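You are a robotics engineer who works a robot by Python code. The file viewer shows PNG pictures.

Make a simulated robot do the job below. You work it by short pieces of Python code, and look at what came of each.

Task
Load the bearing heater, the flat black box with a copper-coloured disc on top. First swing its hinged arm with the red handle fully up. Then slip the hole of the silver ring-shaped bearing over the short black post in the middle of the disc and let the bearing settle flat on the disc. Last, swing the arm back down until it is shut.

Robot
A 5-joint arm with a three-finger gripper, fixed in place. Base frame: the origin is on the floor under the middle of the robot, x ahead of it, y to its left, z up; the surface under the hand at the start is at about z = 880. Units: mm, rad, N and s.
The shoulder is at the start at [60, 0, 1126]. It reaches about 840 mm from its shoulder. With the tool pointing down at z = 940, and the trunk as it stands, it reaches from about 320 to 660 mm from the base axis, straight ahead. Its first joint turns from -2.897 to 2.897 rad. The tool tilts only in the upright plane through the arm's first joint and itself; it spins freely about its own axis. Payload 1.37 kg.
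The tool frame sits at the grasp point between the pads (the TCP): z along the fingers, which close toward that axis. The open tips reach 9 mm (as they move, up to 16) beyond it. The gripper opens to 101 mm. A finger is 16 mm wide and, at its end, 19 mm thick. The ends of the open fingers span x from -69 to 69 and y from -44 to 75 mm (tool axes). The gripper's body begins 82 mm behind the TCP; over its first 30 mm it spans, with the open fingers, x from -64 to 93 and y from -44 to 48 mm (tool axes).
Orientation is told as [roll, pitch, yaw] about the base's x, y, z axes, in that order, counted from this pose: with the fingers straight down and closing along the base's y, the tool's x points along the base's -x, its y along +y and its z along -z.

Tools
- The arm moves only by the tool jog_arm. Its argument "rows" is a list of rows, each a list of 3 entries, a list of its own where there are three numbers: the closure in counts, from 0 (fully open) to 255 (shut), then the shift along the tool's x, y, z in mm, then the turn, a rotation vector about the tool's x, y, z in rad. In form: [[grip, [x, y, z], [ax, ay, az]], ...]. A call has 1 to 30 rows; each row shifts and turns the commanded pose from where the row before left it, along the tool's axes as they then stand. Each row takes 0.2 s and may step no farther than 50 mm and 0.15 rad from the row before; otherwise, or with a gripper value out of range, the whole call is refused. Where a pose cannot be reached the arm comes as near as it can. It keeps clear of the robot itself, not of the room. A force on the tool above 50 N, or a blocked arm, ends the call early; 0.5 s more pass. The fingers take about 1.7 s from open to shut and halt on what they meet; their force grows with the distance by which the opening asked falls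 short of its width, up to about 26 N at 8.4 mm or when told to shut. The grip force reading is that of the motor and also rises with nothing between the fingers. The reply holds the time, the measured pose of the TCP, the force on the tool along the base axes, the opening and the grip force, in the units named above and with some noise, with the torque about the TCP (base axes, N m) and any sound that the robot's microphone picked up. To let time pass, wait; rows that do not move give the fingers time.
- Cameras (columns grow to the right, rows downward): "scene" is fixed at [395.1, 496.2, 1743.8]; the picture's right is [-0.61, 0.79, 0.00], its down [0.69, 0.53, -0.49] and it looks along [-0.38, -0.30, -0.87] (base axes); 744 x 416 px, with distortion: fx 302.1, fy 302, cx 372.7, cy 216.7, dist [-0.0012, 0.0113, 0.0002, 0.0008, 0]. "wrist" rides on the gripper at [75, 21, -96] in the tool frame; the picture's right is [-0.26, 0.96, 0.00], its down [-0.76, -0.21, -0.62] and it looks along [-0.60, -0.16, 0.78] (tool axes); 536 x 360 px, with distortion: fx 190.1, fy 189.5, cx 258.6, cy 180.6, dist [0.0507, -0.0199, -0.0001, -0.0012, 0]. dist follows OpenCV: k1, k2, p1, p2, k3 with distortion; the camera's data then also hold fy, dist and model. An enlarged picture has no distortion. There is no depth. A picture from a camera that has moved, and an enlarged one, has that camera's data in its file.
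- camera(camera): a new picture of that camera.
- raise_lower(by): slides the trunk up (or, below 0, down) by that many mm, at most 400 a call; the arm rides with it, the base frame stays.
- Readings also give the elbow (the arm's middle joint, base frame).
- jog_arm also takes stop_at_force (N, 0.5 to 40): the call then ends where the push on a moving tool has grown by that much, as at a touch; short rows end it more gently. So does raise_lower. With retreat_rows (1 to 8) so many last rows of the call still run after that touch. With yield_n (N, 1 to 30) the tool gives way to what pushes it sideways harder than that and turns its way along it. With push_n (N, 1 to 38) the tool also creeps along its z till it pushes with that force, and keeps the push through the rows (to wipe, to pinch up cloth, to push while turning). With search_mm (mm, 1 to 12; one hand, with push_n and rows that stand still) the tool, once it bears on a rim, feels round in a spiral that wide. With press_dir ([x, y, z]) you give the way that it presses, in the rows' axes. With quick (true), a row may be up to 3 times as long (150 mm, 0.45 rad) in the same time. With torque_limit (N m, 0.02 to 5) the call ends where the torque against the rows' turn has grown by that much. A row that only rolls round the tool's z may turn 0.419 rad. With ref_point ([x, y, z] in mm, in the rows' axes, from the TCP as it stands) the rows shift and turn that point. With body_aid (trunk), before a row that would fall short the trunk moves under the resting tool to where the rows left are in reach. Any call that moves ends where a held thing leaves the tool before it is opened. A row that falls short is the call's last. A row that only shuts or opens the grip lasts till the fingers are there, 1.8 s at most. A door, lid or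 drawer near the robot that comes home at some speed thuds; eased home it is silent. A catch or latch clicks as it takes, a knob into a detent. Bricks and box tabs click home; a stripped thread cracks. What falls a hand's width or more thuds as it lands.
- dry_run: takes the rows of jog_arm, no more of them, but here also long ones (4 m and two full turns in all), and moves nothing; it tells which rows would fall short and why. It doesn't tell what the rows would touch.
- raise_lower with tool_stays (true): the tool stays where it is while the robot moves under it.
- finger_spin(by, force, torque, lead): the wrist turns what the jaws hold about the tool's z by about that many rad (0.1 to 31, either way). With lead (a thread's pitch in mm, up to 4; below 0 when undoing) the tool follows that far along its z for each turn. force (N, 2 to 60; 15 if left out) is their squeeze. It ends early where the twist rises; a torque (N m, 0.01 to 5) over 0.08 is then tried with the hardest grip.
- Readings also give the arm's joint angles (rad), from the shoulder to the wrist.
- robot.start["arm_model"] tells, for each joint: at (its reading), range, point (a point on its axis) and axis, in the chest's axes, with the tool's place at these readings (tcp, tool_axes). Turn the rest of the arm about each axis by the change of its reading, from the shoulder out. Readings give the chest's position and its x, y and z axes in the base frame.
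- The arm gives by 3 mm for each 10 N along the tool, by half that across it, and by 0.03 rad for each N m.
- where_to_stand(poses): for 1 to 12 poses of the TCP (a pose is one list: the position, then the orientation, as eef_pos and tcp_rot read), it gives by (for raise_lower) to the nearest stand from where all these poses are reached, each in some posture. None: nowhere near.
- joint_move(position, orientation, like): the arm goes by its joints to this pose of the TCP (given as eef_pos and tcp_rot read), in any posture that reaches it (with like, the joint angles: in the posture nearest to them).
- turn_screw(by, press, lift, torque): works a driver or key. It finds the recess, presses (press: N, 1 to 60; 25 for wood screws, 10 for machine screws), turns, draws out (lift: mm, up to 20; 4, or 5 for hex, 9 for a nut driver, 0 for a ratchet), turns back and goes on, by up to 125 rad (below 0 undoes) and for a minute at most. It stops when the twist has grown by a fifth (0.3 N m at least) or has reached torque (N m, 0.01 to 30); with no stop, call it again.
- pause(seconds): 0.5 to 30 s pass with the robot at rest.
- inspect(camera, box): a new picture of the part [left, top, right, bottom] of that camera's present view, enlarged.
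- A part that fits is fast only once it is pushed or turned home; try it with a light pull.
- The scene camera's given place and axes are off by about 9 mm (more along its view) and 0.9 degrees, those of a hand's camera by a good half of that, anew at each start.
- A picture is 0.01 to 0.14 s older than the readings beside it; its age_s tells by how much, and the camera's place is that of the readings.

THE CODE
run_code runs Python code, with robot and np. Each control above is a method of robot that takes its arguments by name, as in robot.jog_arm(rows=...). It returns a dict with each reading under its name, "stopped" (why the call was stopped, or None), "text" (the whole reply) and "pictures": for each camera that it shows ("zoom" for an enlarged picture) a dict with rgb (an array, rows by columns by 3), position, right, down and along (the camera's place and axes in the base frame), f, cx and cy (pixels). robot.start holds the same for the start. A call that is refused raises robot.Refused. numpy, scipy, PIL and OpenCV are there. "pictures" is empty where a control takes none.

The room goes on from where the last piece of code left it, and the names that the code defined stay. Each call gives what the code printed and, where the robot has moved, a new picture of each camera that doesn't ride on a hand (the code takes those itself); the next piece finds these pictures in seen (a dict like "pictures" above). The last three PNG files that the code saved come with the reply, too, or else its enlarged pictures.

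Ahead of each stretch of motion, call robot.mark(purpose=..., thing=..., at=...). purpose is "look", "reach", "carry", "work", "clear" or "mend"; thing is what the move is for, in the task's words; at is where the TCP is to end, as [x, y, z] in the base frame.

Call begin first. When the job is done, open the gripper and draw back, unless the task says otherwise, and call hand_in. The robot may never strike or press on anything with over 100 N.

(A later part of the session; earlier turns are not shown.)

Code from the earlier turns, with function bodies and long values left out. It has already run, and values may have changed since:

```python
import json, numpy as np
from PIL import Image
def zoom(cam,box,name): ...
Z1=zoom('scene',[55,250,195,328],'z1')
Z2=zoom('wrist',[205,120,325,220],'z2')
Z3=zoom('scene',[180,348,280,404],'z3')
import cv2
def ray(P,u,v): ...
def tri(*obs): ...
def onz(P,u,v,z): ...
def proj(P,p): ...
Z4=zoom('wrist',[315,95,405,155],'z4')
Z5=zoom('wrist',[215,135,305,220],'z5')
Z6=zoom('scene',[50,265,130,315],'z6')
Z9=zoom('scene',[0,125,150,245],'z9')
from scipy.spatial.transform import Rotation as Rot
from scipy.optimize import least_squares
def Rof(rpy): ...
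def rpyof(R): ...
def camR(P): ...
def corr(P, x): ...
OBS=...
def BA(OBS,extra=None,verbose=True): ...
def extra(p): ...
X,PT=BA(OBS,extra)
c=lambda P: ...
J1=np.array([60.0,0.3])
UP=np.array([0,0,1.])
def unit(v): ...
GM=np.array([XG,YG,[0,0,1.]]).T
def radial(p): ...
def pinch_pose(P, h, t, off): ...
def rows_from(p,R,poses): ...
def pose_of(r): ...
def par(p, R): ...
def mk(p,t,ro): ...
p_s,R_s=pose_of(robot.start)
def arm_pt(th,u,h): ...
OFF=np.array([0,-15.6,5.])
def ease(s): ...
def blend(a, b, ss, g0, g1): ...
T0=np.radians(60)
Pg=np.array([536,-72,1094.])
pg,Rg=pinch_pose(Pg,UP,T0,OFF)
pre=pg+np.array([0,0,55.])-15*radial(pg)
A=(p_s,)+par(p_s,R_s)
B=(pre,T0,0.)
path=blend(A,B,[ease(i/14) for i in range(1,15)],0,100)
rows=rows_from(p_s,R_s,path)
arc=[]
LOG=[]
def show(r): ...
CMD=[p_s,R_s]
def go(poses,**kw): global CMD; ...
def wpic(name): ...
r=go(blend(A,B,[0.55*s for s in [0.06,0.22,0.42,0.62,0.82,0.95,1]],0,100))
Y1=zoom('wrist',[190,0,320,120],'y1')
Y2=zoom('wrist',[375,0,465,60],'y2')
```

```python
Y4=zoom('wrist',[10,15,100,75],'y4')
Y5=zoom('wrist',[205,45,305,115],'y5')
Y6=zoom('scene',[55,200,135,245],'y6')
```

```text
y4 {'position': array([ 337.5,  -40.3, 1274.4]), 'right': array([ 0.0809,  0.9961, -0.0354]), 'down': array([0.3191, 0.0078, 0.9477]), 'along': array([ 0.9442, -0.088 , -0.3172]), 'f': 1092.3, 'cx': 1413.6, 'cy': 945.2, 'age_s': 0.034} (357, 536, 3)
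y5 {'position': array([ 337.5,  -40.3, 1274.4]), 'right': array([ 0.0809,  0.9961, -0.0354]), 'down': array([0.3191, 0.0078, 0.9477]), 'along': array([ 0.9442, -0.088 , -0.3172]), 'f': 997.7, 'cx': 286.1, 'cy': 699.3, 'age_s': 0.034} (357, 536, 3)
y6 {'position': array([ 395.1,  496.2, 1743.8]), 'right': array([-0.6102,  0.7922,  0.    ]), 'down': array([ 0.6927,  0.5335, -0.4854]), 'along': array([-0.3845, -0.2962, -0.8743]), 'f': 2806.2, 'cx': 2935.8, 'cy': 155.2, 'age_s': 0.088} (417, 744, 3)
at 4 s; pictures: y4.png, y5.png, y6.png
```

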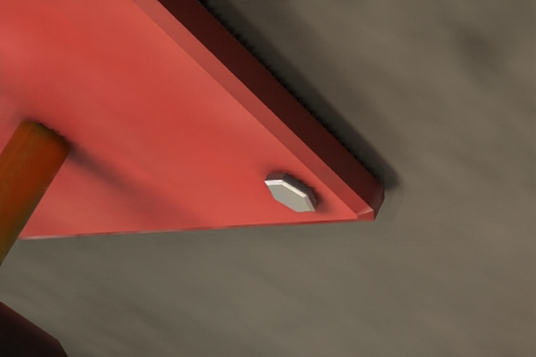

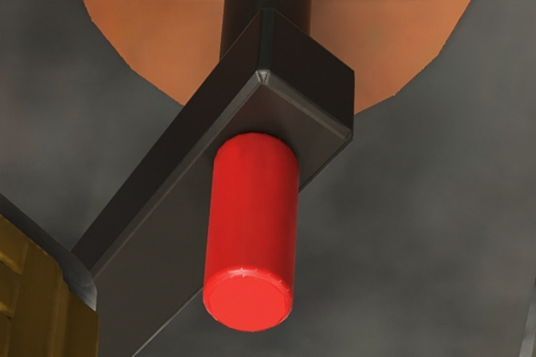

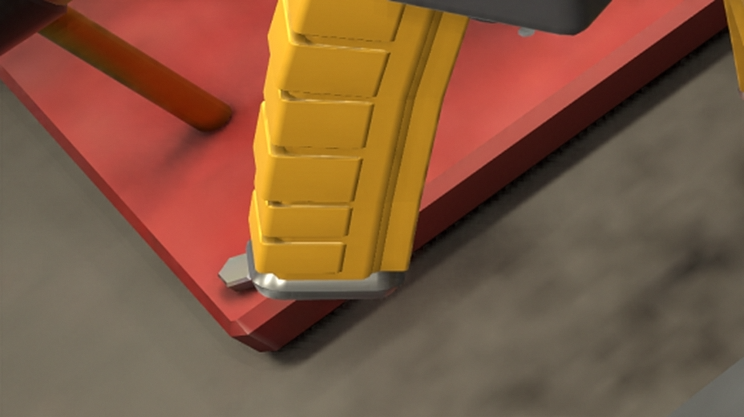

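```python
from scipy import ndimage as ndi
def contour_pts(mask,which='outer',n=60,fill=False):
    m=mask.astype(np.uint8)
    lab,k=ndi.label(m);sz=ndi.sum(m,lab,range(1,k+1));m=(lab==1+np.argmax(sz)).astype(np.uint8)
    cs,hier=cv2.findContours(m,cv2.RETR_CCOMP,cv2.CHAIN_APPROX_NONE)
    c_=max(cs,key=len)[:,0,:].astype(float)
    hull=cv2.convexHull(c_.astype(np.float32))
    d=np.array([cv2.pointPolygonTest(hull,(float(a),float(b)),True) for a,b in c_])
    Hh,Ww=m.shape
    k=(d<1.2)&(c_[:,0]>2)&(c_[:,1]>2)&(c_[:,0]<Ww-3)&(c_[:,1]<Hh-3)
    c_=c_[k];ctr=c_.mean(0);c_=c_+0.5*(c_-ctr)/np.linalg.norm(c_-ctr,axis=1)[:,None]
    return c_[np.linspace(0,len(c_)-1,n).astype(int)]
def m_disc(P):
    a=P['rgb'].astype(float);return (a[...,0]>a[...,2]*1.5)&(a[...,1]>a[...,0]*0.45)&(a[...,1]<a[...,0]*0.72)&(a[...,0]>90)&(a[...,2]>25)
def m_seal(P):
    a=P['rgb'].astype(float);return (a[...,0]>a[...,1]*1.3)&(a[...,0]>60)&(a[...,2]>a[...,1]*0.7)
def m_red(P):
    a=P['rgb'].astype(float);return (a[...,0]>a[...,1]*2.4)&(a[...,0]>80)
CIRC={'disc':[(P,contour_pts(m_disc(P))) for P in (Z1,Z2,Y1)],'bear':[(P,contour_pts(m_seal(P))) for P in (Z3,Z4,Y2)]}
def montage(items,name):
    ims=[]
    for P,c_ in items:
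        im=P['rgb'].copy()
        for u,v in c_: cv2.circle(im,(int(round(u)),int(round(v))),2,(0,255,0),-1)
        ims.append(cv2.resize(im,(536,int(im.shape[0]*536/im.shape[1]))))
    ims=[np.pad(i,((0,360-i.shape[0]),(0,0),(0,0))) for i in ims]
    while len(ims)%3: ims.append(np.zeros_like(ims[0]))
    Image.fromarray(np.vstack([np.hstack(ims[i:i+3]) for i in range(0,len(ims),3)])).save(name+'.png')
montage(CIRC['disc']+CIRC['bear'],'m')
def key(P): return tuple(np.round(P['position'],0))
def rays(P,uv):
    uv=np.asarray(uv,float)
    d=np.outer((uv[:,0]-P['cx'])/P['f'],P['right'])+np.outer((uv[:,1]-P['cy'])/P['f'],P['down'])+P['along']
    return d/np.linalg.norm(d,axis=1)[:,None]
def BA2(OBS,CIRC,init,extra=None,verbose=True):
    names=list(OBS);cn=list(CIRC)
    views=sorted({key(o[0]) for n in OBS for o in OBS[n]}|{key(o[0]) for n in CIRC for o in CIRC[n]});views=[v for v in views if abs(v[2]-1744)>0.5]
    p0=np.array([init[n] if n in init else tri(*OBS[n])[0] for n in names]);c0=np.array([init[n] for n in cn])
    nv=len(views);o1=12+6*nv;o2=o1+p0.size
    def cam(P,x):
        Q=corr(P,x);k=key(P)
        if k in views:
            i=views.index(k);v=x[12+6*i:18+6*i];Q['position']=Q['position']+v[:3];M=Rot.from_rotvec(v[3:]).as_matrix()
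            for a in('right','down','along'):Q[a]=M@Q[a]
        return Q
    def res(x):
        r=list(x[:3]/np.array([4,4,8]))+list(x[3:6]/0.009)+list(x[6:9]/np.array([2.5,2.5,4]))+list(x[9:12]/0.005)
        r+=list((x[12:o1].reshape(-1,6)/np.array([.7,.7,.7,.002,.002,.002])).ravel())
        pts=dict(zip(names,x[o1:o2].reshape(-1,3)));pts.update(zip(cn,x[o2:].reshape(-1,4)))
        for n in names:
            for P,u,v in OBS[n]: r+=list((proj(cam(P,x),pts[n])-[u,v])/max(0.7,P['f']*0.0012))
        for n in cn:
            q=pts[n]
            for P,uv in CIRC[n]:
                Q=cam(P,x);d=rays(Q,uv);w=Q['position']+d*((q[2]-Q['position'][2])/d[:,2])[:,None]
                r+=list((np.linalg.norm(w[:,:2]-q[:2],axis=1)-q[3])/1.5)
        if extra: r+=extra(pts)
        return np.array(r)
    x0=np.r_[np.zeros(o1),p0.ravel(),c0.ravel()]
    s=least_squares(res,x0,x_scale=np.r_[[1,1,1,.002,.002,.002]*(2+nv),np.ones(len(x0)-o1)],loss='soft_l1',f_scale=1.5)
    x=s.x;pts=dict(zip(names,x[o1:o2].reshape(-1,3)));pts.update(zip(cn,x[o2:].reshape(-1,4)))
    sd=np.sqrt(np.diag(np.linalg.pinv(s.jac.T@s.jac)))
    if verbose:
        np.set_printoptions(suppress=True,linewidth=160)
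        print('cost',round(s.cost,1),'cam',x[:12].round(4),'\n sd',sd[:12].round(4));print(x[12:o1].reshape(-1,6).round(4))
        for i,n in enumerate(names): print(n,pts[n].round(1),sd[o1+3*i:o1+3+3*i].round(1),[(proj(cam(P,x),pts[n])-[u,v]).round(1).tolist() for P,u,v in OBS[n]])
        for i,n in enumerate(cn): print(n,pts[n].round(1),sd[o2+4*i:o2+4+4*i].round(1))
    return x[:12],pts,(lambda P:cam(P,x))
OBS.pop('disc');OBS.pop('bear')
OBS['htop'].append((Y5,248,301));OBS['fA'].append((Y5,262,80));OBS['fB'].append((Y5,350,137))
OBS['pbolt2']=[(Z9,340,361),(Y4,290,196)]
INIT=dict(PT);INIT['disc']=np.r_[PT['disc'],58];INIT['bear']=np.r_[PT['bear'],35]
def extra(p):
    return [(p['bolt1'][2]-p['bolt2'][2])/0.3,(p['fA'][2]-p['rA'][2])/1,(p['fB'][2]-p['rB'][2])/1,(p['bolt1'][2]-886)/5,(p['pbolt'][2]-p['pbolt2'][2])/0.3]
X,PT,c=BA2(OBS,CIRC,INIT,extra)
```

```text
cost 21.4 cam [ 7.4735  1.4739 -2.3796  0.0178 -0.0044  0.0026 -1.1519  7.3833  5.1712  0.0012 -0.0039 -0.0016] 
 sd [4.7733 3.2106 4.7233 0.0043 0.0042 0.0035 2.4889 2.5384 2.728  0.0035 0.0035 0.0033]
[[ 0.38    0.0574 -0.4158  0.0002  0.0014  0.0012]
 [-0.3211 -0.2032  0.3866  0.0002 -0.0012 -0.0014]]
bolt1 [461.4  42.1 887.5] [3.  3.  4.2] [[-1.6, 0.6], [0.0, -0.2]]
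bolt2 [721.7  41.2 887.5] [3.5 3.3 4.2] [[1.5, 0.3], [-0.2, 0.4]]
pbolt [ 417.6 -497.5  904.1] [4.  7.2 6.5] [[-1.2, -0.7], [0.3, -0.5]]
htop [ 540.4  -74.6 1113. ] [2.6 2.8 3. ] [[1.3, 0.6], [0.1, -0.1], [-0.3, 0.3]]
fA [ 516.1  -70.3 1070.8] [2.7 2.8 3.2] [[-2.6, -0.5], [0.0, 1.9], [0.4, -1.4]]
fB [ 534.7  -50.6 1069. ] [2.6 2.8 3.2] [[1.2, -0.6], [0.2, 0.4], [-0.1, 0.0]]
rA [ 649.3 -193.  1070.5] [3.2 3.5 3.3] [[1.2, -0.5], [0.0, 0.6]]
rB [ 668.8 -173.5 1069.3] [3.2 3.4 3.3] [[-1.2, 0.3], [0.0, -0.6]]
pbolt2 [ 602.4 -497.2  904.1] [4.5 7.9 6.5] [[0.0, 0.4], [-0.1, -0.0]]
disc [540.6 -74.2 991.3  59.5] [2.8 3.  3.6 0.5]
bear [586.9 197.1 903.4  35.8] [2.9 3.3 4.2 0.3]
at 4 s; pictures: m.png
```

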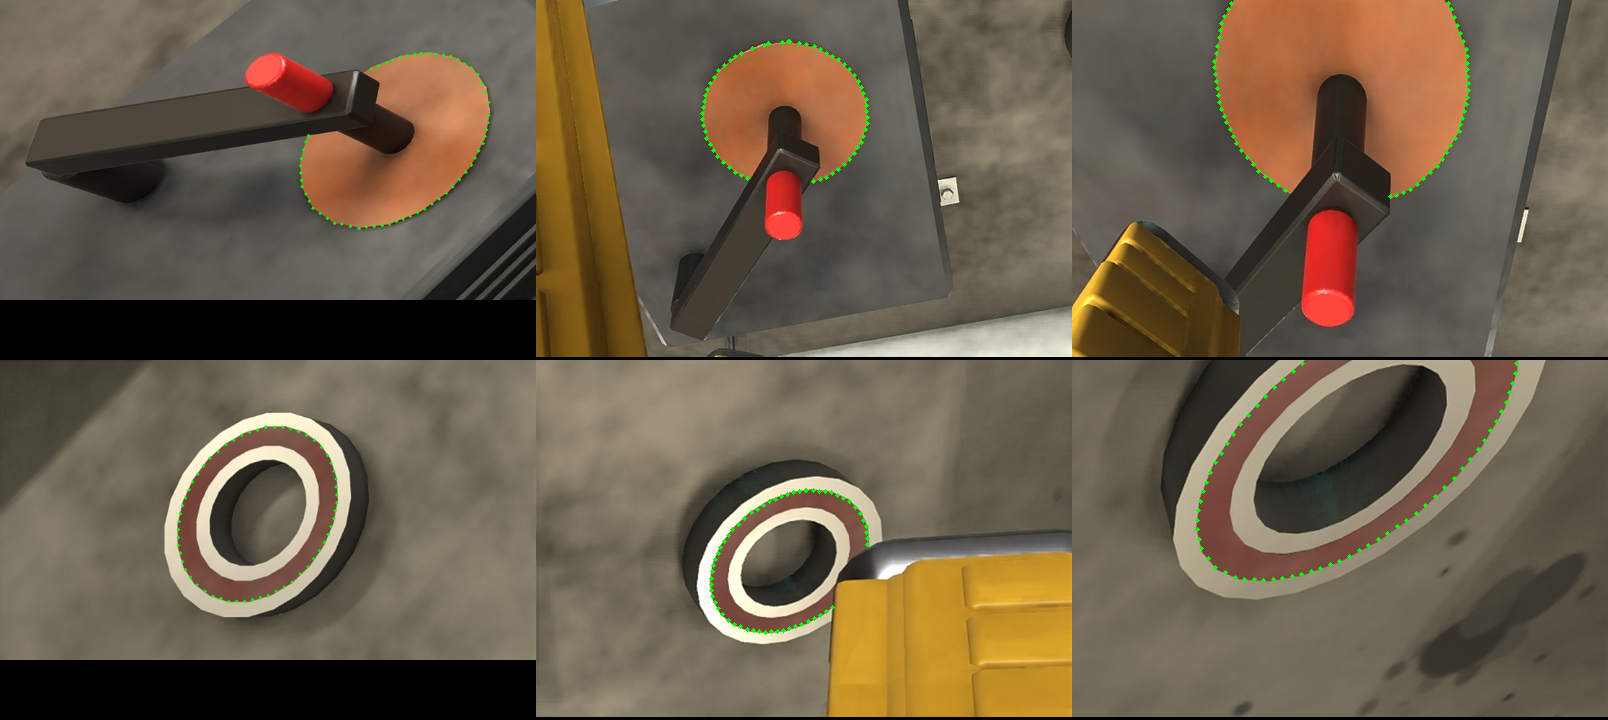

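```python
Pg=np.array([540.4,-74.5,1100.])
pg,Rg=pinch_pose(Pg,UP,T0,OFF)
pre=pg+np.array([0,0,48.])-12*radial(pg)
CMD[0]=CMD[0]+np.array([2.0,-1.0,-0.7])   # commanded pose as the readings show it
A=(CMD[0],)+par(*CMD);B=(pre,T0,0.)
robot.mark(purpose='reach',thing='red handle of the hinged arm',at=pg.tolist())
r2=go(blend(A,B,[0.08,0.28,0.52,0.76,0.93,1],55,115))
W2=wpic('w2')
U1=zoom('scene',[75,215,195,305],'u1')
U2=zoom('wrist',[170,0,370,220],'u2')
```

```text
{'time_s': 5.4, 'eef_pos': [530.7, -73.5, 1163.4], 'tcp_rot': [-0.717, -0.847, 0.705], 'ft_force': [0.8, -1.5, 0.6], 'wrist_torque': [0.02, 0.02, -0.02], 'gripper_width': 59.6, 'gripper_force': 2.4, 'joint angles': [0.155, 0.12, 0.0, 2.309, 0.0, -0.337, -0.525], 'stopped': None} [-0.3, 0.9, 1125.8]
["joints allow a turn about the tool's z of: [3.491, -2.443]"]
err [-1.3 -0.3 -0.6] [-0.002 -0.001 -0.   ]
u1 {'position': array([ 395.1,  496.2, 1743.8]), 'right': array([-0.6102,  0.7922,  0.    ]), 'down': array([ 0.6927,  0.5335, -0.4854]), 'along': array([-0.3845, -0.2962, -0.8743]), 'f': 1399.2, 'cx': 1468.2, 'cy': 8.0, 'age_s': 0.086} (417, 744, 3)
u2 {'position': array([ 408.8,  -74.8, 1147.4]), 'right': array([ 0.0265,  0.975 , -0.2208]), 'down': array([-0.1285,  0.2223,  0.9664]), 'along': array([0.9913, 0.0028, 0.1312]), 'f': 315.3, 'cx': 249.3, 'cy': 291.8, 'age_s': 0.032} (357, 536, 3)
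at 6 s; pictures: scene, w2.png, u1.png, u2.png
```

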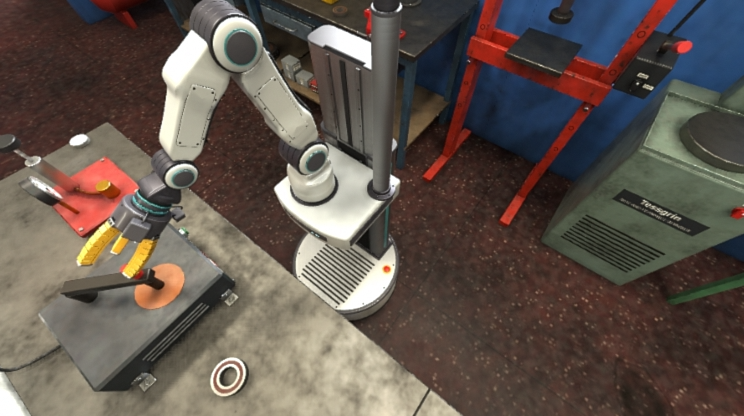

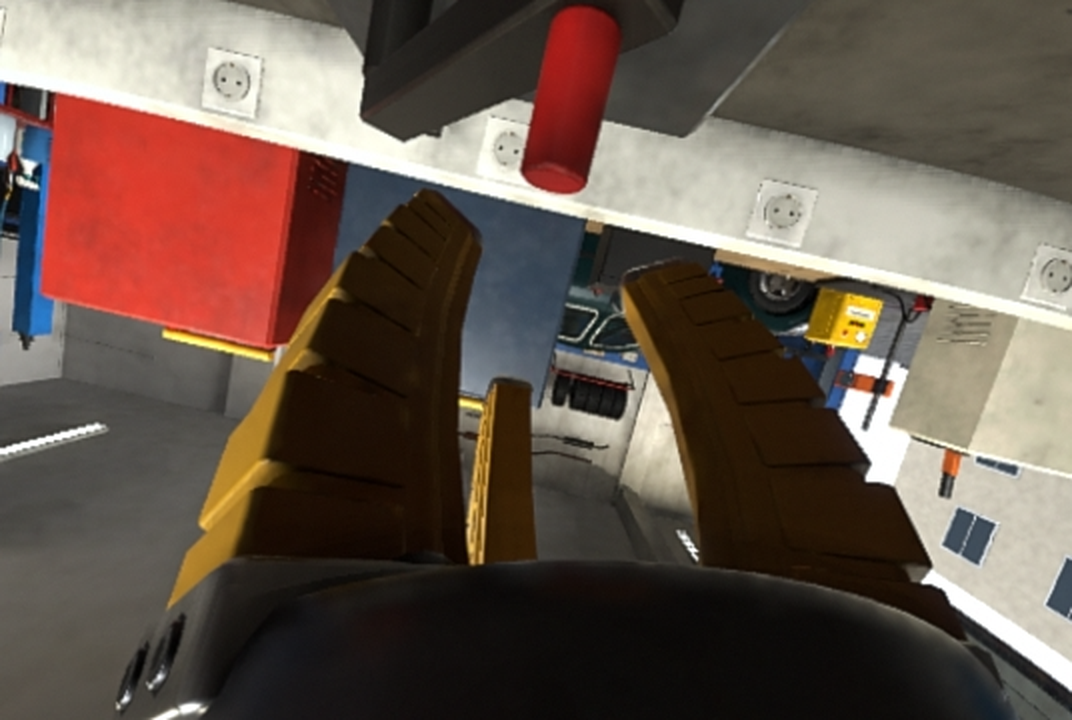

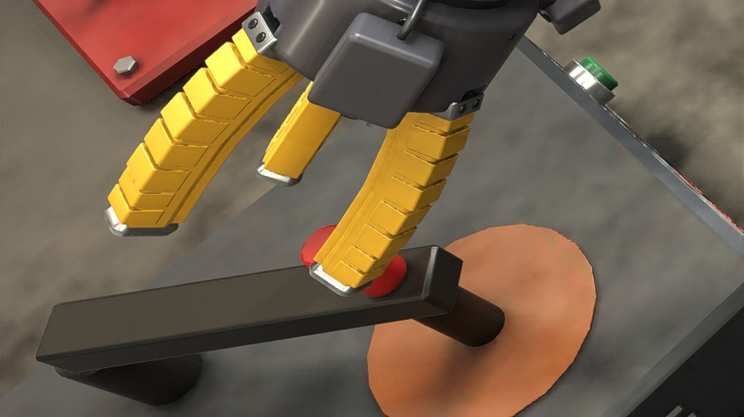

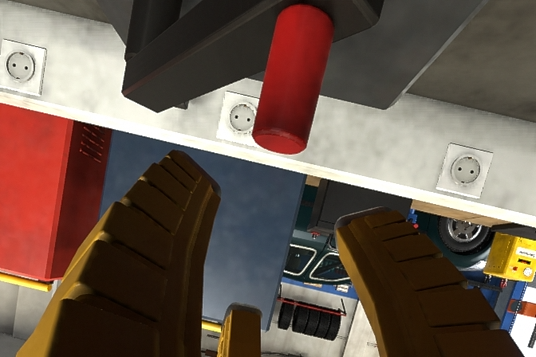

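```python
def zoomb(cam,box,name,gamma=0.55,scale=2):
    Z=robot.inspect(camera=cam,box=box)['pictures']['zoom']
    a=(255*(Z['rgb']/255.)**gamma).astype(np.uint8)
    Image.fromarray(a).resize((a.shape[1]*scale,a.shape[0]*scale),Image.BICUBIC).save(name+'.png');return Z
U3=zoomb('wrist',[170,0,345,110],'u3')
U4=zoomb('wrist',[195,85,365,205],'u4')
U5=zoomb('scene',[65,230,165,290],'u5',0.8)
```

```text
at 6 s; pictures: u3.png, u4.png, u5.png
```

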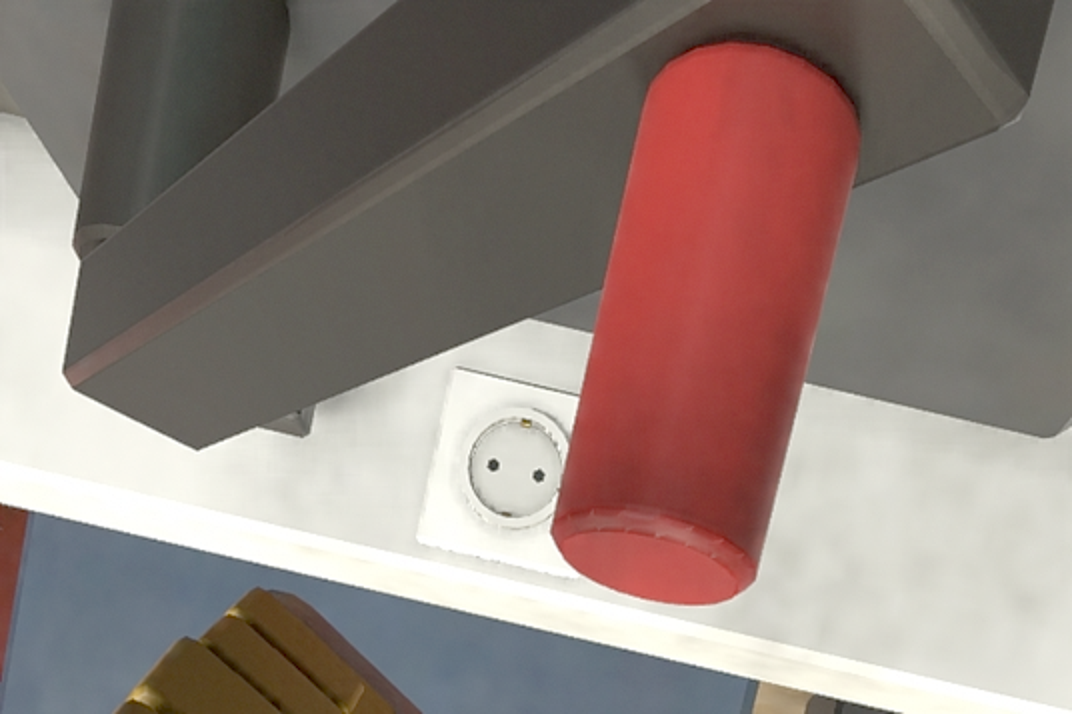

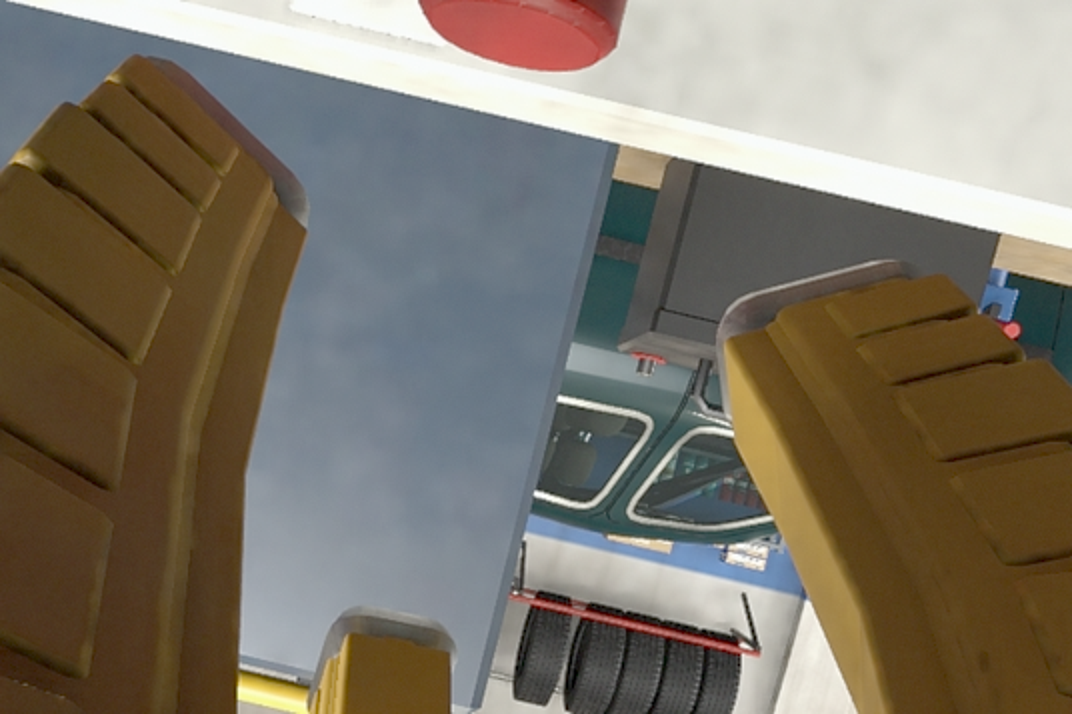

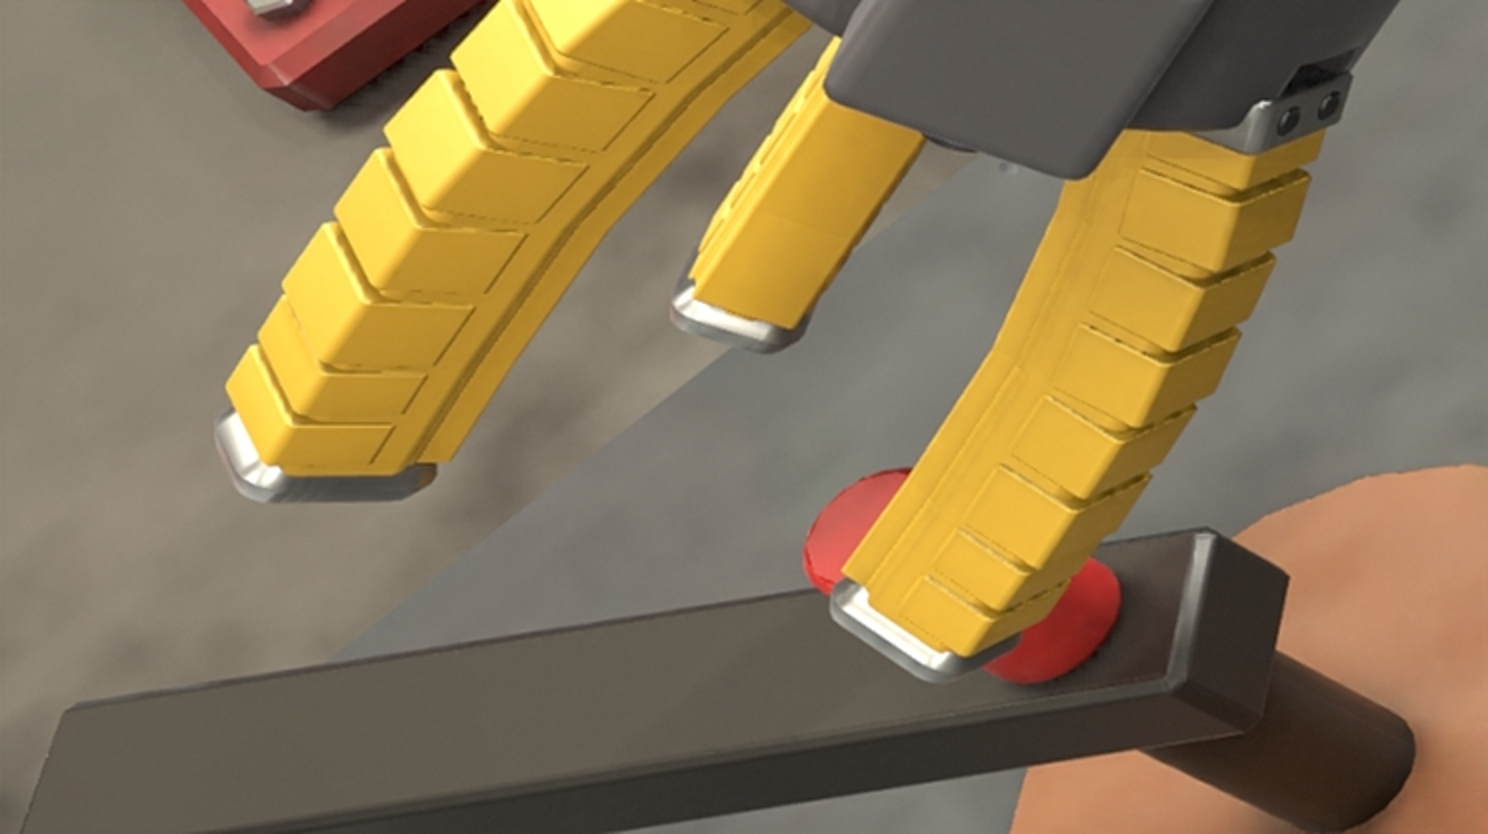

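```python
h2=lambda P,u,v:(P,u/2-0.25,v/2-0.25)
OBS['htop'].append(h2(U3,654,563));OBS['fB'].append(h2(U3,1012,120));OBS['rA'].append(h2(U3,72,386));OBS['rB'].append(h2(U3,198,448))
FA={'A':90,'B':330,'C':210}
def fpt(f,side,r,w,z):
    a=np.radians(FA[f]);return np.array([r*np.cos(a)-side*w/2*np.sin(a),r*np.sin(a)+side*w/2*np.cos(a),z])
# side +1: toward the finger 120 deg further (A->C, C->B, B->A)
TOBS=[(h2(U4,307,229),'B',1),(h2(U4,724,340),'A',-1),(h2(U4,346,634),'C',1),(h2(U4,451,655),'C',-1),
      (h2(U5,693,296),'B',-1),(h2(U5,793,329),'B',1),(h2(U5,452,461),'C',-1),(h2(U5,845,571),'A',1)]
def BA3(OBS,CIRC,TS,init,extra=None,verbose=True):
    names=list(OBS);cn=list(CIRC)
    views=sorted({key(o[0]) for n in OBS for o in OBS[n]}|{key(o[0]) for n in CIRC for o in CIRC[n]});views=[v for v in views if abs(v[2]-1744)>0.5]
    p0=np.array([init[n] if n in init else tri(*OBS[n])[0] for n in names]);c0=np.array([init[n] for n in cn])
    nv=len(views);o1=12+6*nv;o2=o1+p0.size;o3=o2+c0.size
    def vw(k,x):
        v=x[12+6*views.index(k):][:6];return v[:3],Rot.from_rotvec(v[3:]).as_matrix()
    def cam(P,x):
        Q=corr(P,x);k=key(P)
        if k in views:
            d,M=vw(k,x);Q['position']=Q['position']+d
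            for a in('right','down','along'):Q[a]=M@Q[a]
        return Q
    def tres(x):
        out=[]
        for j,(tp,tR,Wv,T) in enumerate(TS):
            d,M=vw(key(Wv),x);r_,w_,z_=x[o3+3*j:o3+3*j+3]
            for (P,u,v),f,sd in T:
                q=Wv['position']+d+M@(tp+tR@fpt(f,sd,r_,w_,z_)-Wv['position'])
                out.append((P,proj(cam(P,x),q)-[u,v]))
        return out
    def res(x):
        r=list(x[:3]/np.array([5,5,8]))+list(x[3:6]/0.011)+list(x[6:9]/np.array([3.5,3.5,5]))+list(x[9:12]/0.006)
        r+=list((x[12:o1].reshape(-1,6)/np.array([.8,.8,.8,.002,.002,.002])).ravel())
        pts=dict(zip(names,x[o1:o2].reshape(-1,3)));pts.update(zip(cn,x[o2:o3].reshape(-1,4)))
        for n in names:
            for P,u,v in OBS[n]: r+=list((proj(cam(P,x),pts[n])-[u,v])/max(1.0,P['f']*0.0012))
        for n in cn:
            q=pts[n]
            for P,uv in CIRC[n]:
                Q=cam(P,x);d=rays(Q,uv);w=Q['position']+d*((q[2]-Q['position'][2])/d[:,2])[:,None]
                r+=list((np.linalg.norm(w[:,:2]-q[:2],axis=1)-q[3])/1.5)
        for P,e in tres(x): r+=list(e/2.0)
        if extra: r+=extra(pts)
        return np.array(r)
    x0=np.r_[np.zeros(o1),p0.ravel(),c0.ravel(),[30,13,10]*len(TS)]
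    s=least_squares(res,x0,x_scale=np.r_[[1,1,1,.002,.002,.002]*(2+nv),np.ones(len(x0)-o1)],loss='soft_l1',f_scale=1.5,max_nfev=40)
    x=s.x;pts=dict(zip(names,x[o1:o2].reshape(-1,3)));pts.update(zip(cn,x[o2:o3].reshape(-1,4)))
    sd=np.sqrt(np.diag(np.linalg.pinv(s.jac.T@s.jac)))
    if verbose:
        print('cost',round(s.cost,1),'cam',x[:12].round(4),'\n sd',sd[:12].round(4));print(x[12:o1].reshape(-1,6).round(4))
        for i,n in enumerate(names): print(n,pts[n].round(1),sd[o1+3*i:o1+3+3*i].round(1),[(proj(cam(P,x),pts[n])-[u,v]).round(1).tolist() for P,u,v in OBS[n]])
        for i,n in enumerate(cn): print(n,pts[n].round(1),sd[o2+4*i:o2+4+4*i].round(1))
        print('finger',x[o3:].round(1),sd[o3:].round(1),[e.round(1).tolist() for P,e in tres(x)])
    return x[:12],pts,(lambda P:cam(P,x))
TS=[pose_of(r2)+(W2,TOBS)]
X,PT,c=BA3(OBS,CIRC,TS,PT,extra)
```

```text
cost 31.2 cam [12.8739  2.0328 -7.4096  0.0228 -0.0074  0.0034 -4.5404  7.6475 -0.0274 -0.0005 -0.0049 -0.0044] 
 sd [3.989  3.2169 4.711  0.0042 0.0042 0.0029 0.5409 1.3027 1.5233 0.0034 0.0031 0.0028]
[[ 0.2629 -0.1721 -0.7306  0.0001  0.0024  0.0004]
 [ 0.2597 -0.5943  0.5069 -0.0002 -0.0021 -0.001 ]
 [-0.5088  0.5852  0.1572 -0.     -0.0001  0.0003]]
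bolt1 [459.4  38.6 884.8] [1.9 1.5 3. ] [[-0.8, -0.1], [0.1, -0.2]]
bolt2 [722.7  37.9 884.8] [3.  1.6 3. ] [[0.9, 0.1], [-0.1, 0.3]]
pbolt [ 415.8 -508.4  902.5] [2.6 5.5 5.1] [[-0.5, -0.5], [0.2, -0.2]]
htop [ 540.1  -79.  1112.5] [1.5 0.8 1.6] [[1.2, -0.1], [0.1, -0.1], [-0.2, 0.6], [0.1, -0.1]]
fA [ 515.6  -74.9 1069.2] [1.5 0.9 1.9] [[-2.0, -0.3], [-0.0, 1.7], [0.4, -1.2]]
fB [ 534.5  -54.8 1067.4] [1.6 0.8 1.9] [[1.6, -0.3], [0.2, 0.3], [-0.4, 0.0], [0.1, 0.1]]
rA [ 651.2 -199.3 1068.8] [2.3 1.6 1.8] [[1.2, 1.5], [0.5, 0.0], [-0.6, 0.3]]
rB [ 670.5 -180.  1068. ] [2.4 1.5 1.8] [[-2.7, -0.5], [-0.8, -0.8], [0.7, -0.2]]
pbolt2 [ 603.  -508.9  902.5] [3.7 6.3 5.1] [[-0.1, 0.1], [0.0, -0.1]]
disc [540.2 -79.  989.3  60.4] [1.8 1.  2.2 0.4]
bear [586.3 195.6 900.4  36.2] [2.2 2.  2.9 0.3]
finger [30.8 13.5  8.9] [0.4 0.5 1.8] [[-3.2, -0.3], [4.2, -1.6], [1.0, 1.0], [-1.1, 0.5], [-1.2, 2.1], [-0.2, 1.1], [4.6, 0.1], [-3.4, -2.8]]
at 6 s; pictures: none, as the robot has not moved
```

```python
zt=PT['disc'][2]
def sil(P,uv1,uv2):
    o,d1=ray(P,*uv1);_,d2=ray(P,*uv2);n=unit(np.cross(d1,d2));return o,n
def cyl(lines,c0,zmid):
    def f(x): return [abs(n@(np.array([x[0],x[1],zmid])-o))-x[2] for o,n in lines]
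    s=least_squares(f,c0);return s.x.round(1),np.round(s.fun,2)
q=lambda u,v:(u/2-.25,v/2-.25)
L=[sil(c(U3),q(108,5),q(76,230)),sil(c(U3),q(290,15),q(279,95)),sil(c(Z6),(180,264),(335,313)),sil(c(Z5),(143,245),(132,298))]
print('pillar',cyl(L,[655,-185,15],1020))
print('pillar base',[onz(c(Z6),u,v,zt-1).round(1) for u,v in [(432,228),(436,250),(420,285),(385,310),(350,316)]])
L=[sil(c(U3),q(645,100),q(554,520)),sil(c(U3),q(859,150),q(758,570)),sil(c(Y5),(214,160),(203,295)),sil(c(Y5),(298,165),(294,300)),sil(c(Z1),(352,124),(420,155)),sil(c(Z1),(392,77),(455,110))]
print('handle',cyl(L,[540,-79,11],1092))
L=[sil(c(Y1),(245,95),(240,160)),sil(c(Y1),(294,95),(293,148)),sil(c(Z1),(472,184),(530,211)),sil(c(Z1),(524,145),(568,168))]
print('post',cyl(L,[540,-79,11],1015))
print('front bottom A',tri((c(Z1),526,116),(c(Y5),267,8)),'front bottom B',tri((c(Z1),514,171),(c(Y5),354,71)))
# heights along the vertical through the rear corner and the pillar top
def z_at(P,u,v,xy):
    o,d=ray(P,u,v);k=((xy-o[:2])@d[:2])/(d[:2]@d[:2]);return (o+k*d).round(1)
print('rear bottom',z_at(c(U3),*q(82,262),PT['rA'][:2]),'pillar top',z_at(c(U3),*q(74,243),np.array([652,-201])))
```

```text
pillar (array([ 660.6, -189.6,   16.4]), array([ 0.33,  0.01, -0.02, -0.33]))
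pillar base [array([ 645.5, -188.4,  988.3]), array([ 648.3, -180.7,  988.3]), array([ 656.8, -174.1,  988.3]), array([ 667.2, -175.2,  988.3]), array([ 674.6, -181.9,  988.3])]
handle (array([540. , -79.1,  11.1]), array([ 0.16, -0.1 , -0.17,  0.1 , -0.02,  0.02]))
post (array([540.1, -78.7,  12. ]), array([ 0.07,  0.07, -0.06, -0.07]))
front bottom A (array([ 515.8,  -74.9, 1046.1]), [0.0, 0.0]) front bottom B (array([ 533.4,  -54.3, 1047.3]), [0.5, 0.5])
rear bottom [ 650.5 -200.7 1046.7] pillar top [ 651.  -203.  1043.5]
at 6 s; pictures: none, as the robot has not moved
```

```python
H=np.array([660.6,-189.6,1057.5]);HC=np.array([540.05,-79.0])
e1=unit([HC[0]-H[0],HC[1]-H[1],0]);LU=np.linalg.norm(HC-H[:2]);AX=np.cross(e1,UP)
LH=41.0
OFF=np.array([0,-14.5,-1.])
P,h=arm_pt(0,LU,LH)
pg,Rg=pinch_pose(P,h,T0,OFF);print(P,pg,LU)
A=(CMD[0],)+par(*CMD);B=(pg,T0,0.)
robot.mark(purpose='reach',thing='red handle of the hinged arm',at=pg.tolist())
poses=blend(A,B,[0.12,0.4,0.7,0.92,1],115,135)
poses[0]=(poses[0][0],poses[0][1]+np.array([0,-1.,0]),mk(poses[0][1]+np.array([0,-1.,0]),T0,0))
poses.append((205,pg,Rg))
r3=go(poses)
W3=wpic('w3')
V1=zoomb('wrist',[195,50,365,205],'v1')
V2=zoomb('scene',[75,235,185,305],'v2',0.8)
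```

```text
[ 540.05  -79.   1098.5 ] [ 548.0575059   -80.32276892 1110.55736835] 163.59909076764458
{'time_s': 8.3, 'eef_pos': [547.8, -82.4, 1110.8], 'tcp_rot': [-0.715, -0.847, 0.695], 'ft_force': [0.0, -2.8, 0.0], 'wrist_torque': [0.02, 0.0, 0.04], 'gripper_width': 21.3, 'gripper_force': 9.1, 'joint angles': [0.166, 0.293, 0.0, 2.335, 0.0, -0.534, -0.525], 'stopped': None} [-0.1, 0.4, 1125.8]
["joints allow a turn about the tool's z of: [3.491, -2.443]"]
err [-0.3 -2.1  0.2] [-0.001  0.     0.001]
at 8 s; pictures: scene, w3.png, v1.png, v2.png
```

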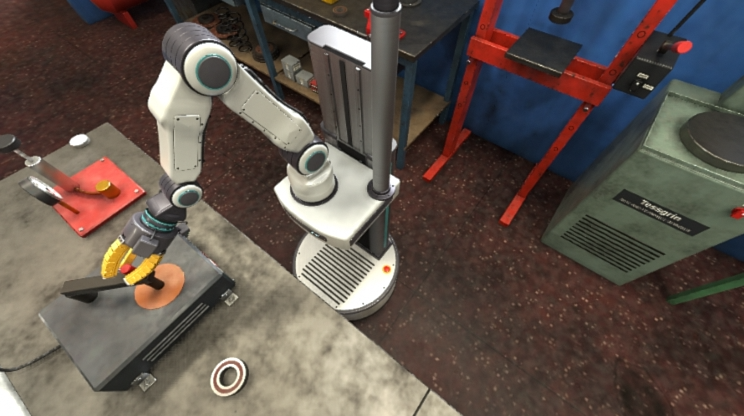

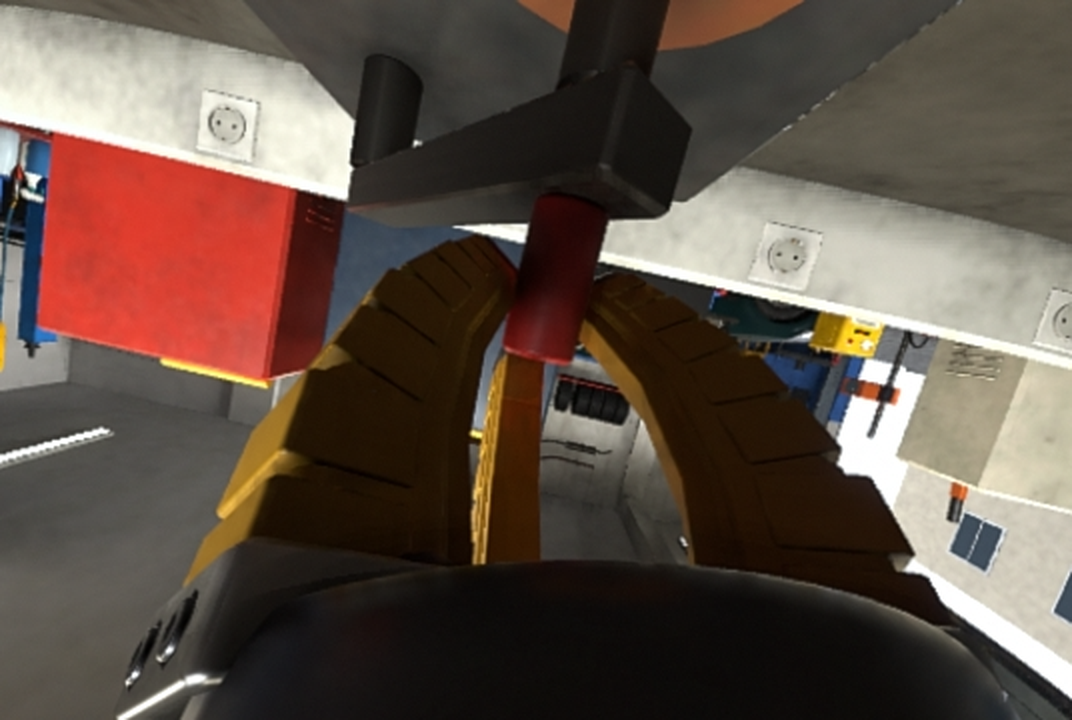

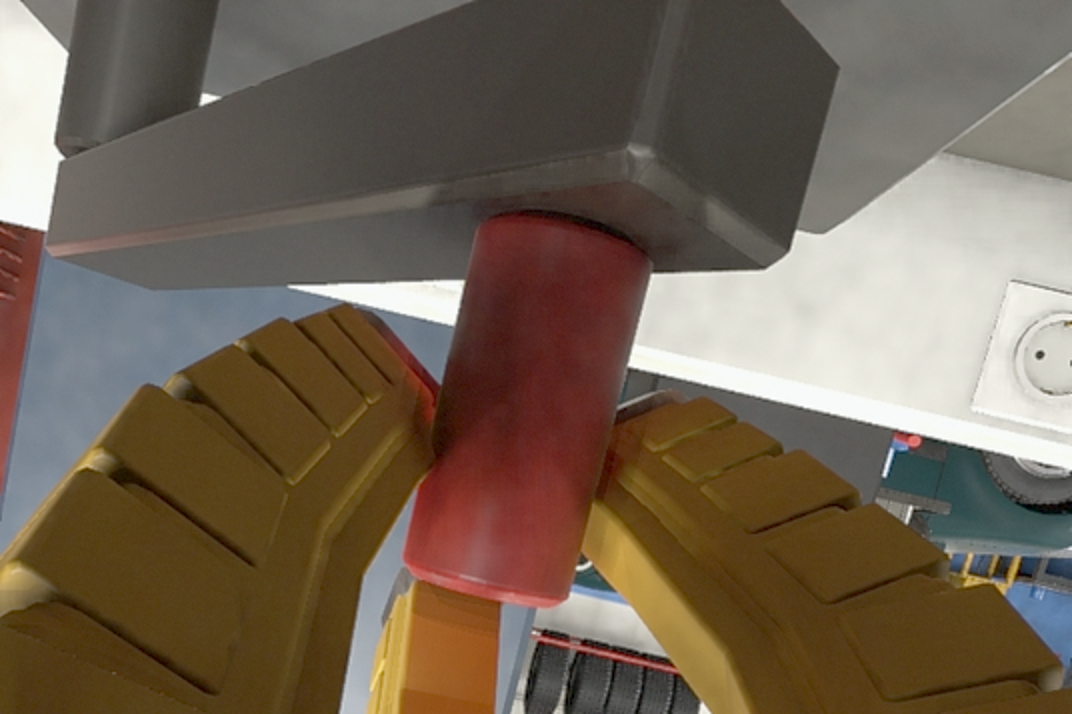

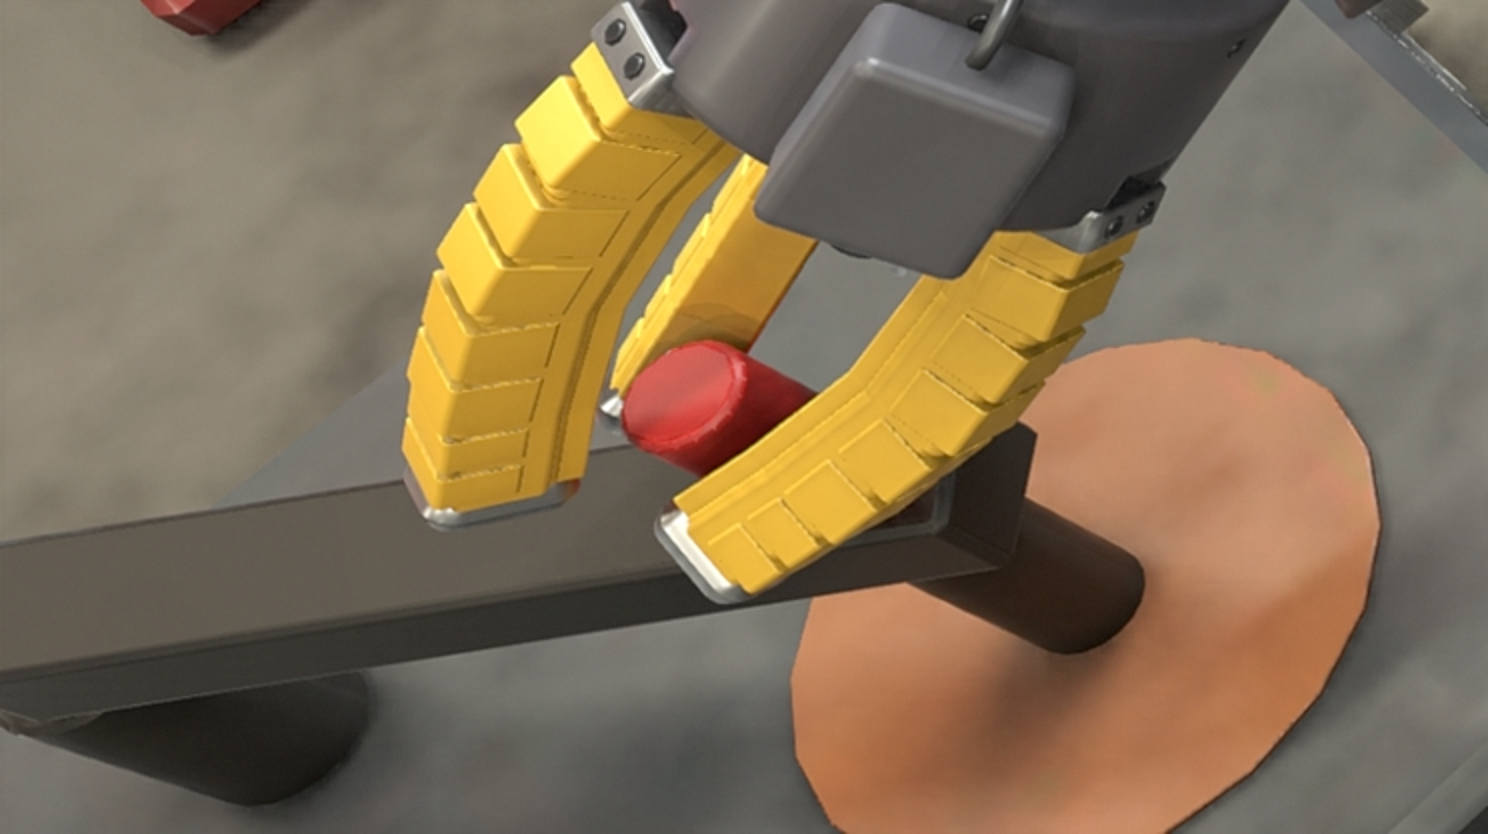

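```python
def wdist(p,R,dz=0): 
    w=p-235*R[:,2];return np.hypot(np.hypot(*(w[:2]-J1)),w[2]-1126-dz)
for th in (60,70,80,90,95,100,105,110):
    P,h=arm_pt(np.radians(th),LU,LH);out=[]
    for dz in (0,60):
        for t in np.arange(10,70,0.5):
            p,R=pinch_pose(P,h,np.radians(t),OFF)
            if wdist(p,R,dz)<600: out.append((float(t),float(np.degrees(np.arcsin(R[:,2]@h)).round(0))));break
    print(th,P.round(0),out)
p3,R3=pose_of(r3);G3=R3@GM
ing=lambda w:(G3.T@(w-p3)).round(1)
print('handle pinch pt in grasp axes',ing(np.array([540.05,-79,1098.5])),'top',ing(np.array([540.05,-79,1112.5])))
# pad tips from the scene view, each in its own finger plane
def onfinger(P,u,v,f,side):
    o,d=ray(P,u,v);a=np.radians(FA[f]);n=R3@np.array([-np.sin(a),np.cos(a),0]);k=(side*6.75-n@(o-p3))/(n@d);w=R3.T@(o+k*d-p3)
    return (w@[np.cos(a),np.sin(a),0]).round(1),w[2].round(1)
print('C tip',onfinger(c(V2),*q(585,482),'C',-1),'kink',onfinger(c(V2),*q(620,320),'C',-1))
print('A tip',onfinger(c(V2),*q(673,500),'A',1),'kink',onfinger(c(V2),*q(848,373),'A',1))
print('A kink wrist',onfinger(c(V1),*q(728,668),'A',-1),'B kink',onfinger(c(V1),*q(363,572),'B',1),'B at handle',onfinger(c(V1),*q(436,457),'B',1),'A at handle',onfinger(c(V1),*q(596,500),'A',-1))
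print('pred handle top',proj(c(V1),[540.05,-79,1112.5])*2,proj(c(V2),[540.05,-79,1112.5])*2)
```

```text
60 [ 626. -158. 1220.] [(23.0, -9.0), (15.5, -16.0)]
70 [ 648. -178. 1225.] [(29.0, 7.0), (22.0, 0.0)]
80 [ 669. -198. 1226.] [(34.5, 22.0), (28.0, 16.0)]
90 [ 691. -217. 1221.] [(39.5, 36.0), (33.5, 31.0)]
95 [ 701. -227. 1217.] [(42.0, 43.0), (36.0, 38.0)]
100 [ 711. -236. 1211.] [(44.0, 49.0), (38.0, 44.0)]
105 [ 721. -245. 1205.] [(46.0, 56.0), (40.5, 51.0)]
110 [ 730. -253. 1197.] [(47.5, 61.0), (42.5, 58.0)]
handle pinch pt in grasp axes [  2.1 -14.7  -1. ] top [ 2.1 -2.6 -8. ]
C tip (np.float64(7.9), np.float64(8.7)) kink (np.float64(20.4), np.float64(-31.6))
A tip (np.float64(14.9), np.float64(4.7)) kink (np.float64(27.2), np.float64(-37.1))
A kink wrist (np.float64(27.0), np.float64(-38.9)) B kink (np.float64(21.9), np.float64(-32.6)) B at handle (np.float64(12.4), np.float64(2.0)) A at handle (np.float64(18.8), np.float64(-5.3))
pred handle top [486.04274825 571.31167305] [684.86374308 396.56895697]
at 8 s; pictures: none, as the robot has not moved
```

```python
def finger_cloud(rt,kink):
    pts=[]
    prof=np.array([[rt-1.5,11],[rt,6],[kink,-35],[kink+2,-65],[26,-90]])
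    for i in range(len(prof)-1):
        d=unit(prof[i]-prof[i+1]);n=np.array([d[1],-d[0]])
        for s in np.linspace(0,1,14):
            b=prof[i]+(prof[i+1]-prof[i])*s
            for k,w in [(0,6.75),(3,8.3),(8,8.3),(14,8.3),(21,8.3)]:
                for sw in (-1,0,1): pts.append([*(b+k*n),sw*w])
    return np.array(pts)
def hand_cloud(rt=13,kink=25,rc=4):
    out=[]
    for f in 'ABC':
        F=finger_cloud(rc,18) if f=='C' else finger_cloud(rt,kink);a=np.radians(FA[f])
        out.append(np.c_[F[:,0]*np.cos(a)-F[:,2]*np.sin(a),F[:,0]*np.sin(a)+F[:,2]*np.cos(a),F[:,1]])
    return out
def bar_clear(th,p,R,cl):
    U=np.cos(th)*e1+np.sin(th)*UP;Hh=-np.sin(th)*e1+np.cos(th)*UP;o=[]
    for F in cl:
        w=p+F@R.T-H;l=np.c_[w@U-93,w@AX,w@Hh];d=np.abs(l)-[93,15,11]
        o.append(float((np.linalg.norm(np.maximum(d,0),axis=1)+np.minimum(d.max(1),0)).min().round(1)))
    return o
cl=hand_cloud()
for th,t in [(0,60),(30,52),(60,42),(80,37),(90,40),(90,34),(100,44.5),(100,38),(105,46),(105,41),(110,48),(110,43)]:
    P,h=arm_pt(np.radians(th),LU,LH);p,R=pinch_pose(P,h,np.radians(t),OFF)
    print(th,t,bar_clear(np.radians(th),p,R,cl))
TT=lambda th:np.radians(np.interp(th,[0,30,60,80,90,100,110],[60,53,44,40,40.5,44.5,48]))
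def arc_pose(th,t=None,du=0,dh=0,da=0):
    P,h=arm_pt(np.radians(th),LU+du,LH+dh);return pinch_pose(P+da*AX,h,TT(th) if t is None else t,OFF)
CMD[0]=CMD[0]+np.array([0,-1.0,0])
pe=arc_pose(95)[0]
robot.mark(purpose='work',thing='hinged arm with the red handle',at=pe.tolist())
poses=[(230,CMD[0],CMD[1])]+[(230,)+arc_pose(th) for th in (1.5,5,10,15,20,25,28.5,30)]
r4=go(poses)
W4=wpic('w4')
V3=zoomb('scene',[50,205,190,315],'v3',0.8)
```

```text
0 60 [17.3, 13.6, 38.7]
30 52 [21.1, 18.2, 44.4]
60 42 [17.6, 22.0, 48.6]
80 37 [12.0, 15.7, 47.5]
90 40 [6.1, 12.1, 40.6]
90 34 [8.5, 12.8, 43.8]
100 44.5 [0.7, 9.0, 31.9]
100 38 [3.0, 9.8, 35.6]
105 46 [-1.1, 7.7, 27.7]
105 41 [-0.1, 8.4, 30.7]
110 48 [-2.7, 5.8, 23.3]
110 43 [-2.2, 7.0, 26.2]
{'time_s': 10.0, 'eef_pos': [556.0, -83.9, 1135.6], 'tcp_rot': [-0.596, -0.884, 0.547], 'ft_force': [0.3, 0.3, 1.1], 'wrist_torque': [0.01, 0.01, 0.04], 'gripper_width': 10.0, 'gripper_force': 5.2, 'joint angles': [0.171, 0.243, 0.0, 2.243, 0.0, -0.361, -0.429], 'stopped': 'stopped in row 6: the held thing left the tool; the commanded pose is now the measured one'} [0.0, 0.9, 1125.9]
["joints allow a turn about the tool's z of: [3.316, -2.443]", 'stopped in row 6: the held thing left the tool; the commanded pose is now the measured one']
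err [-23.5  29.4 -49.8] [-0.153 -0.065  0.136]
at 10 s; pictures: scene, w4.png, v3.png
```

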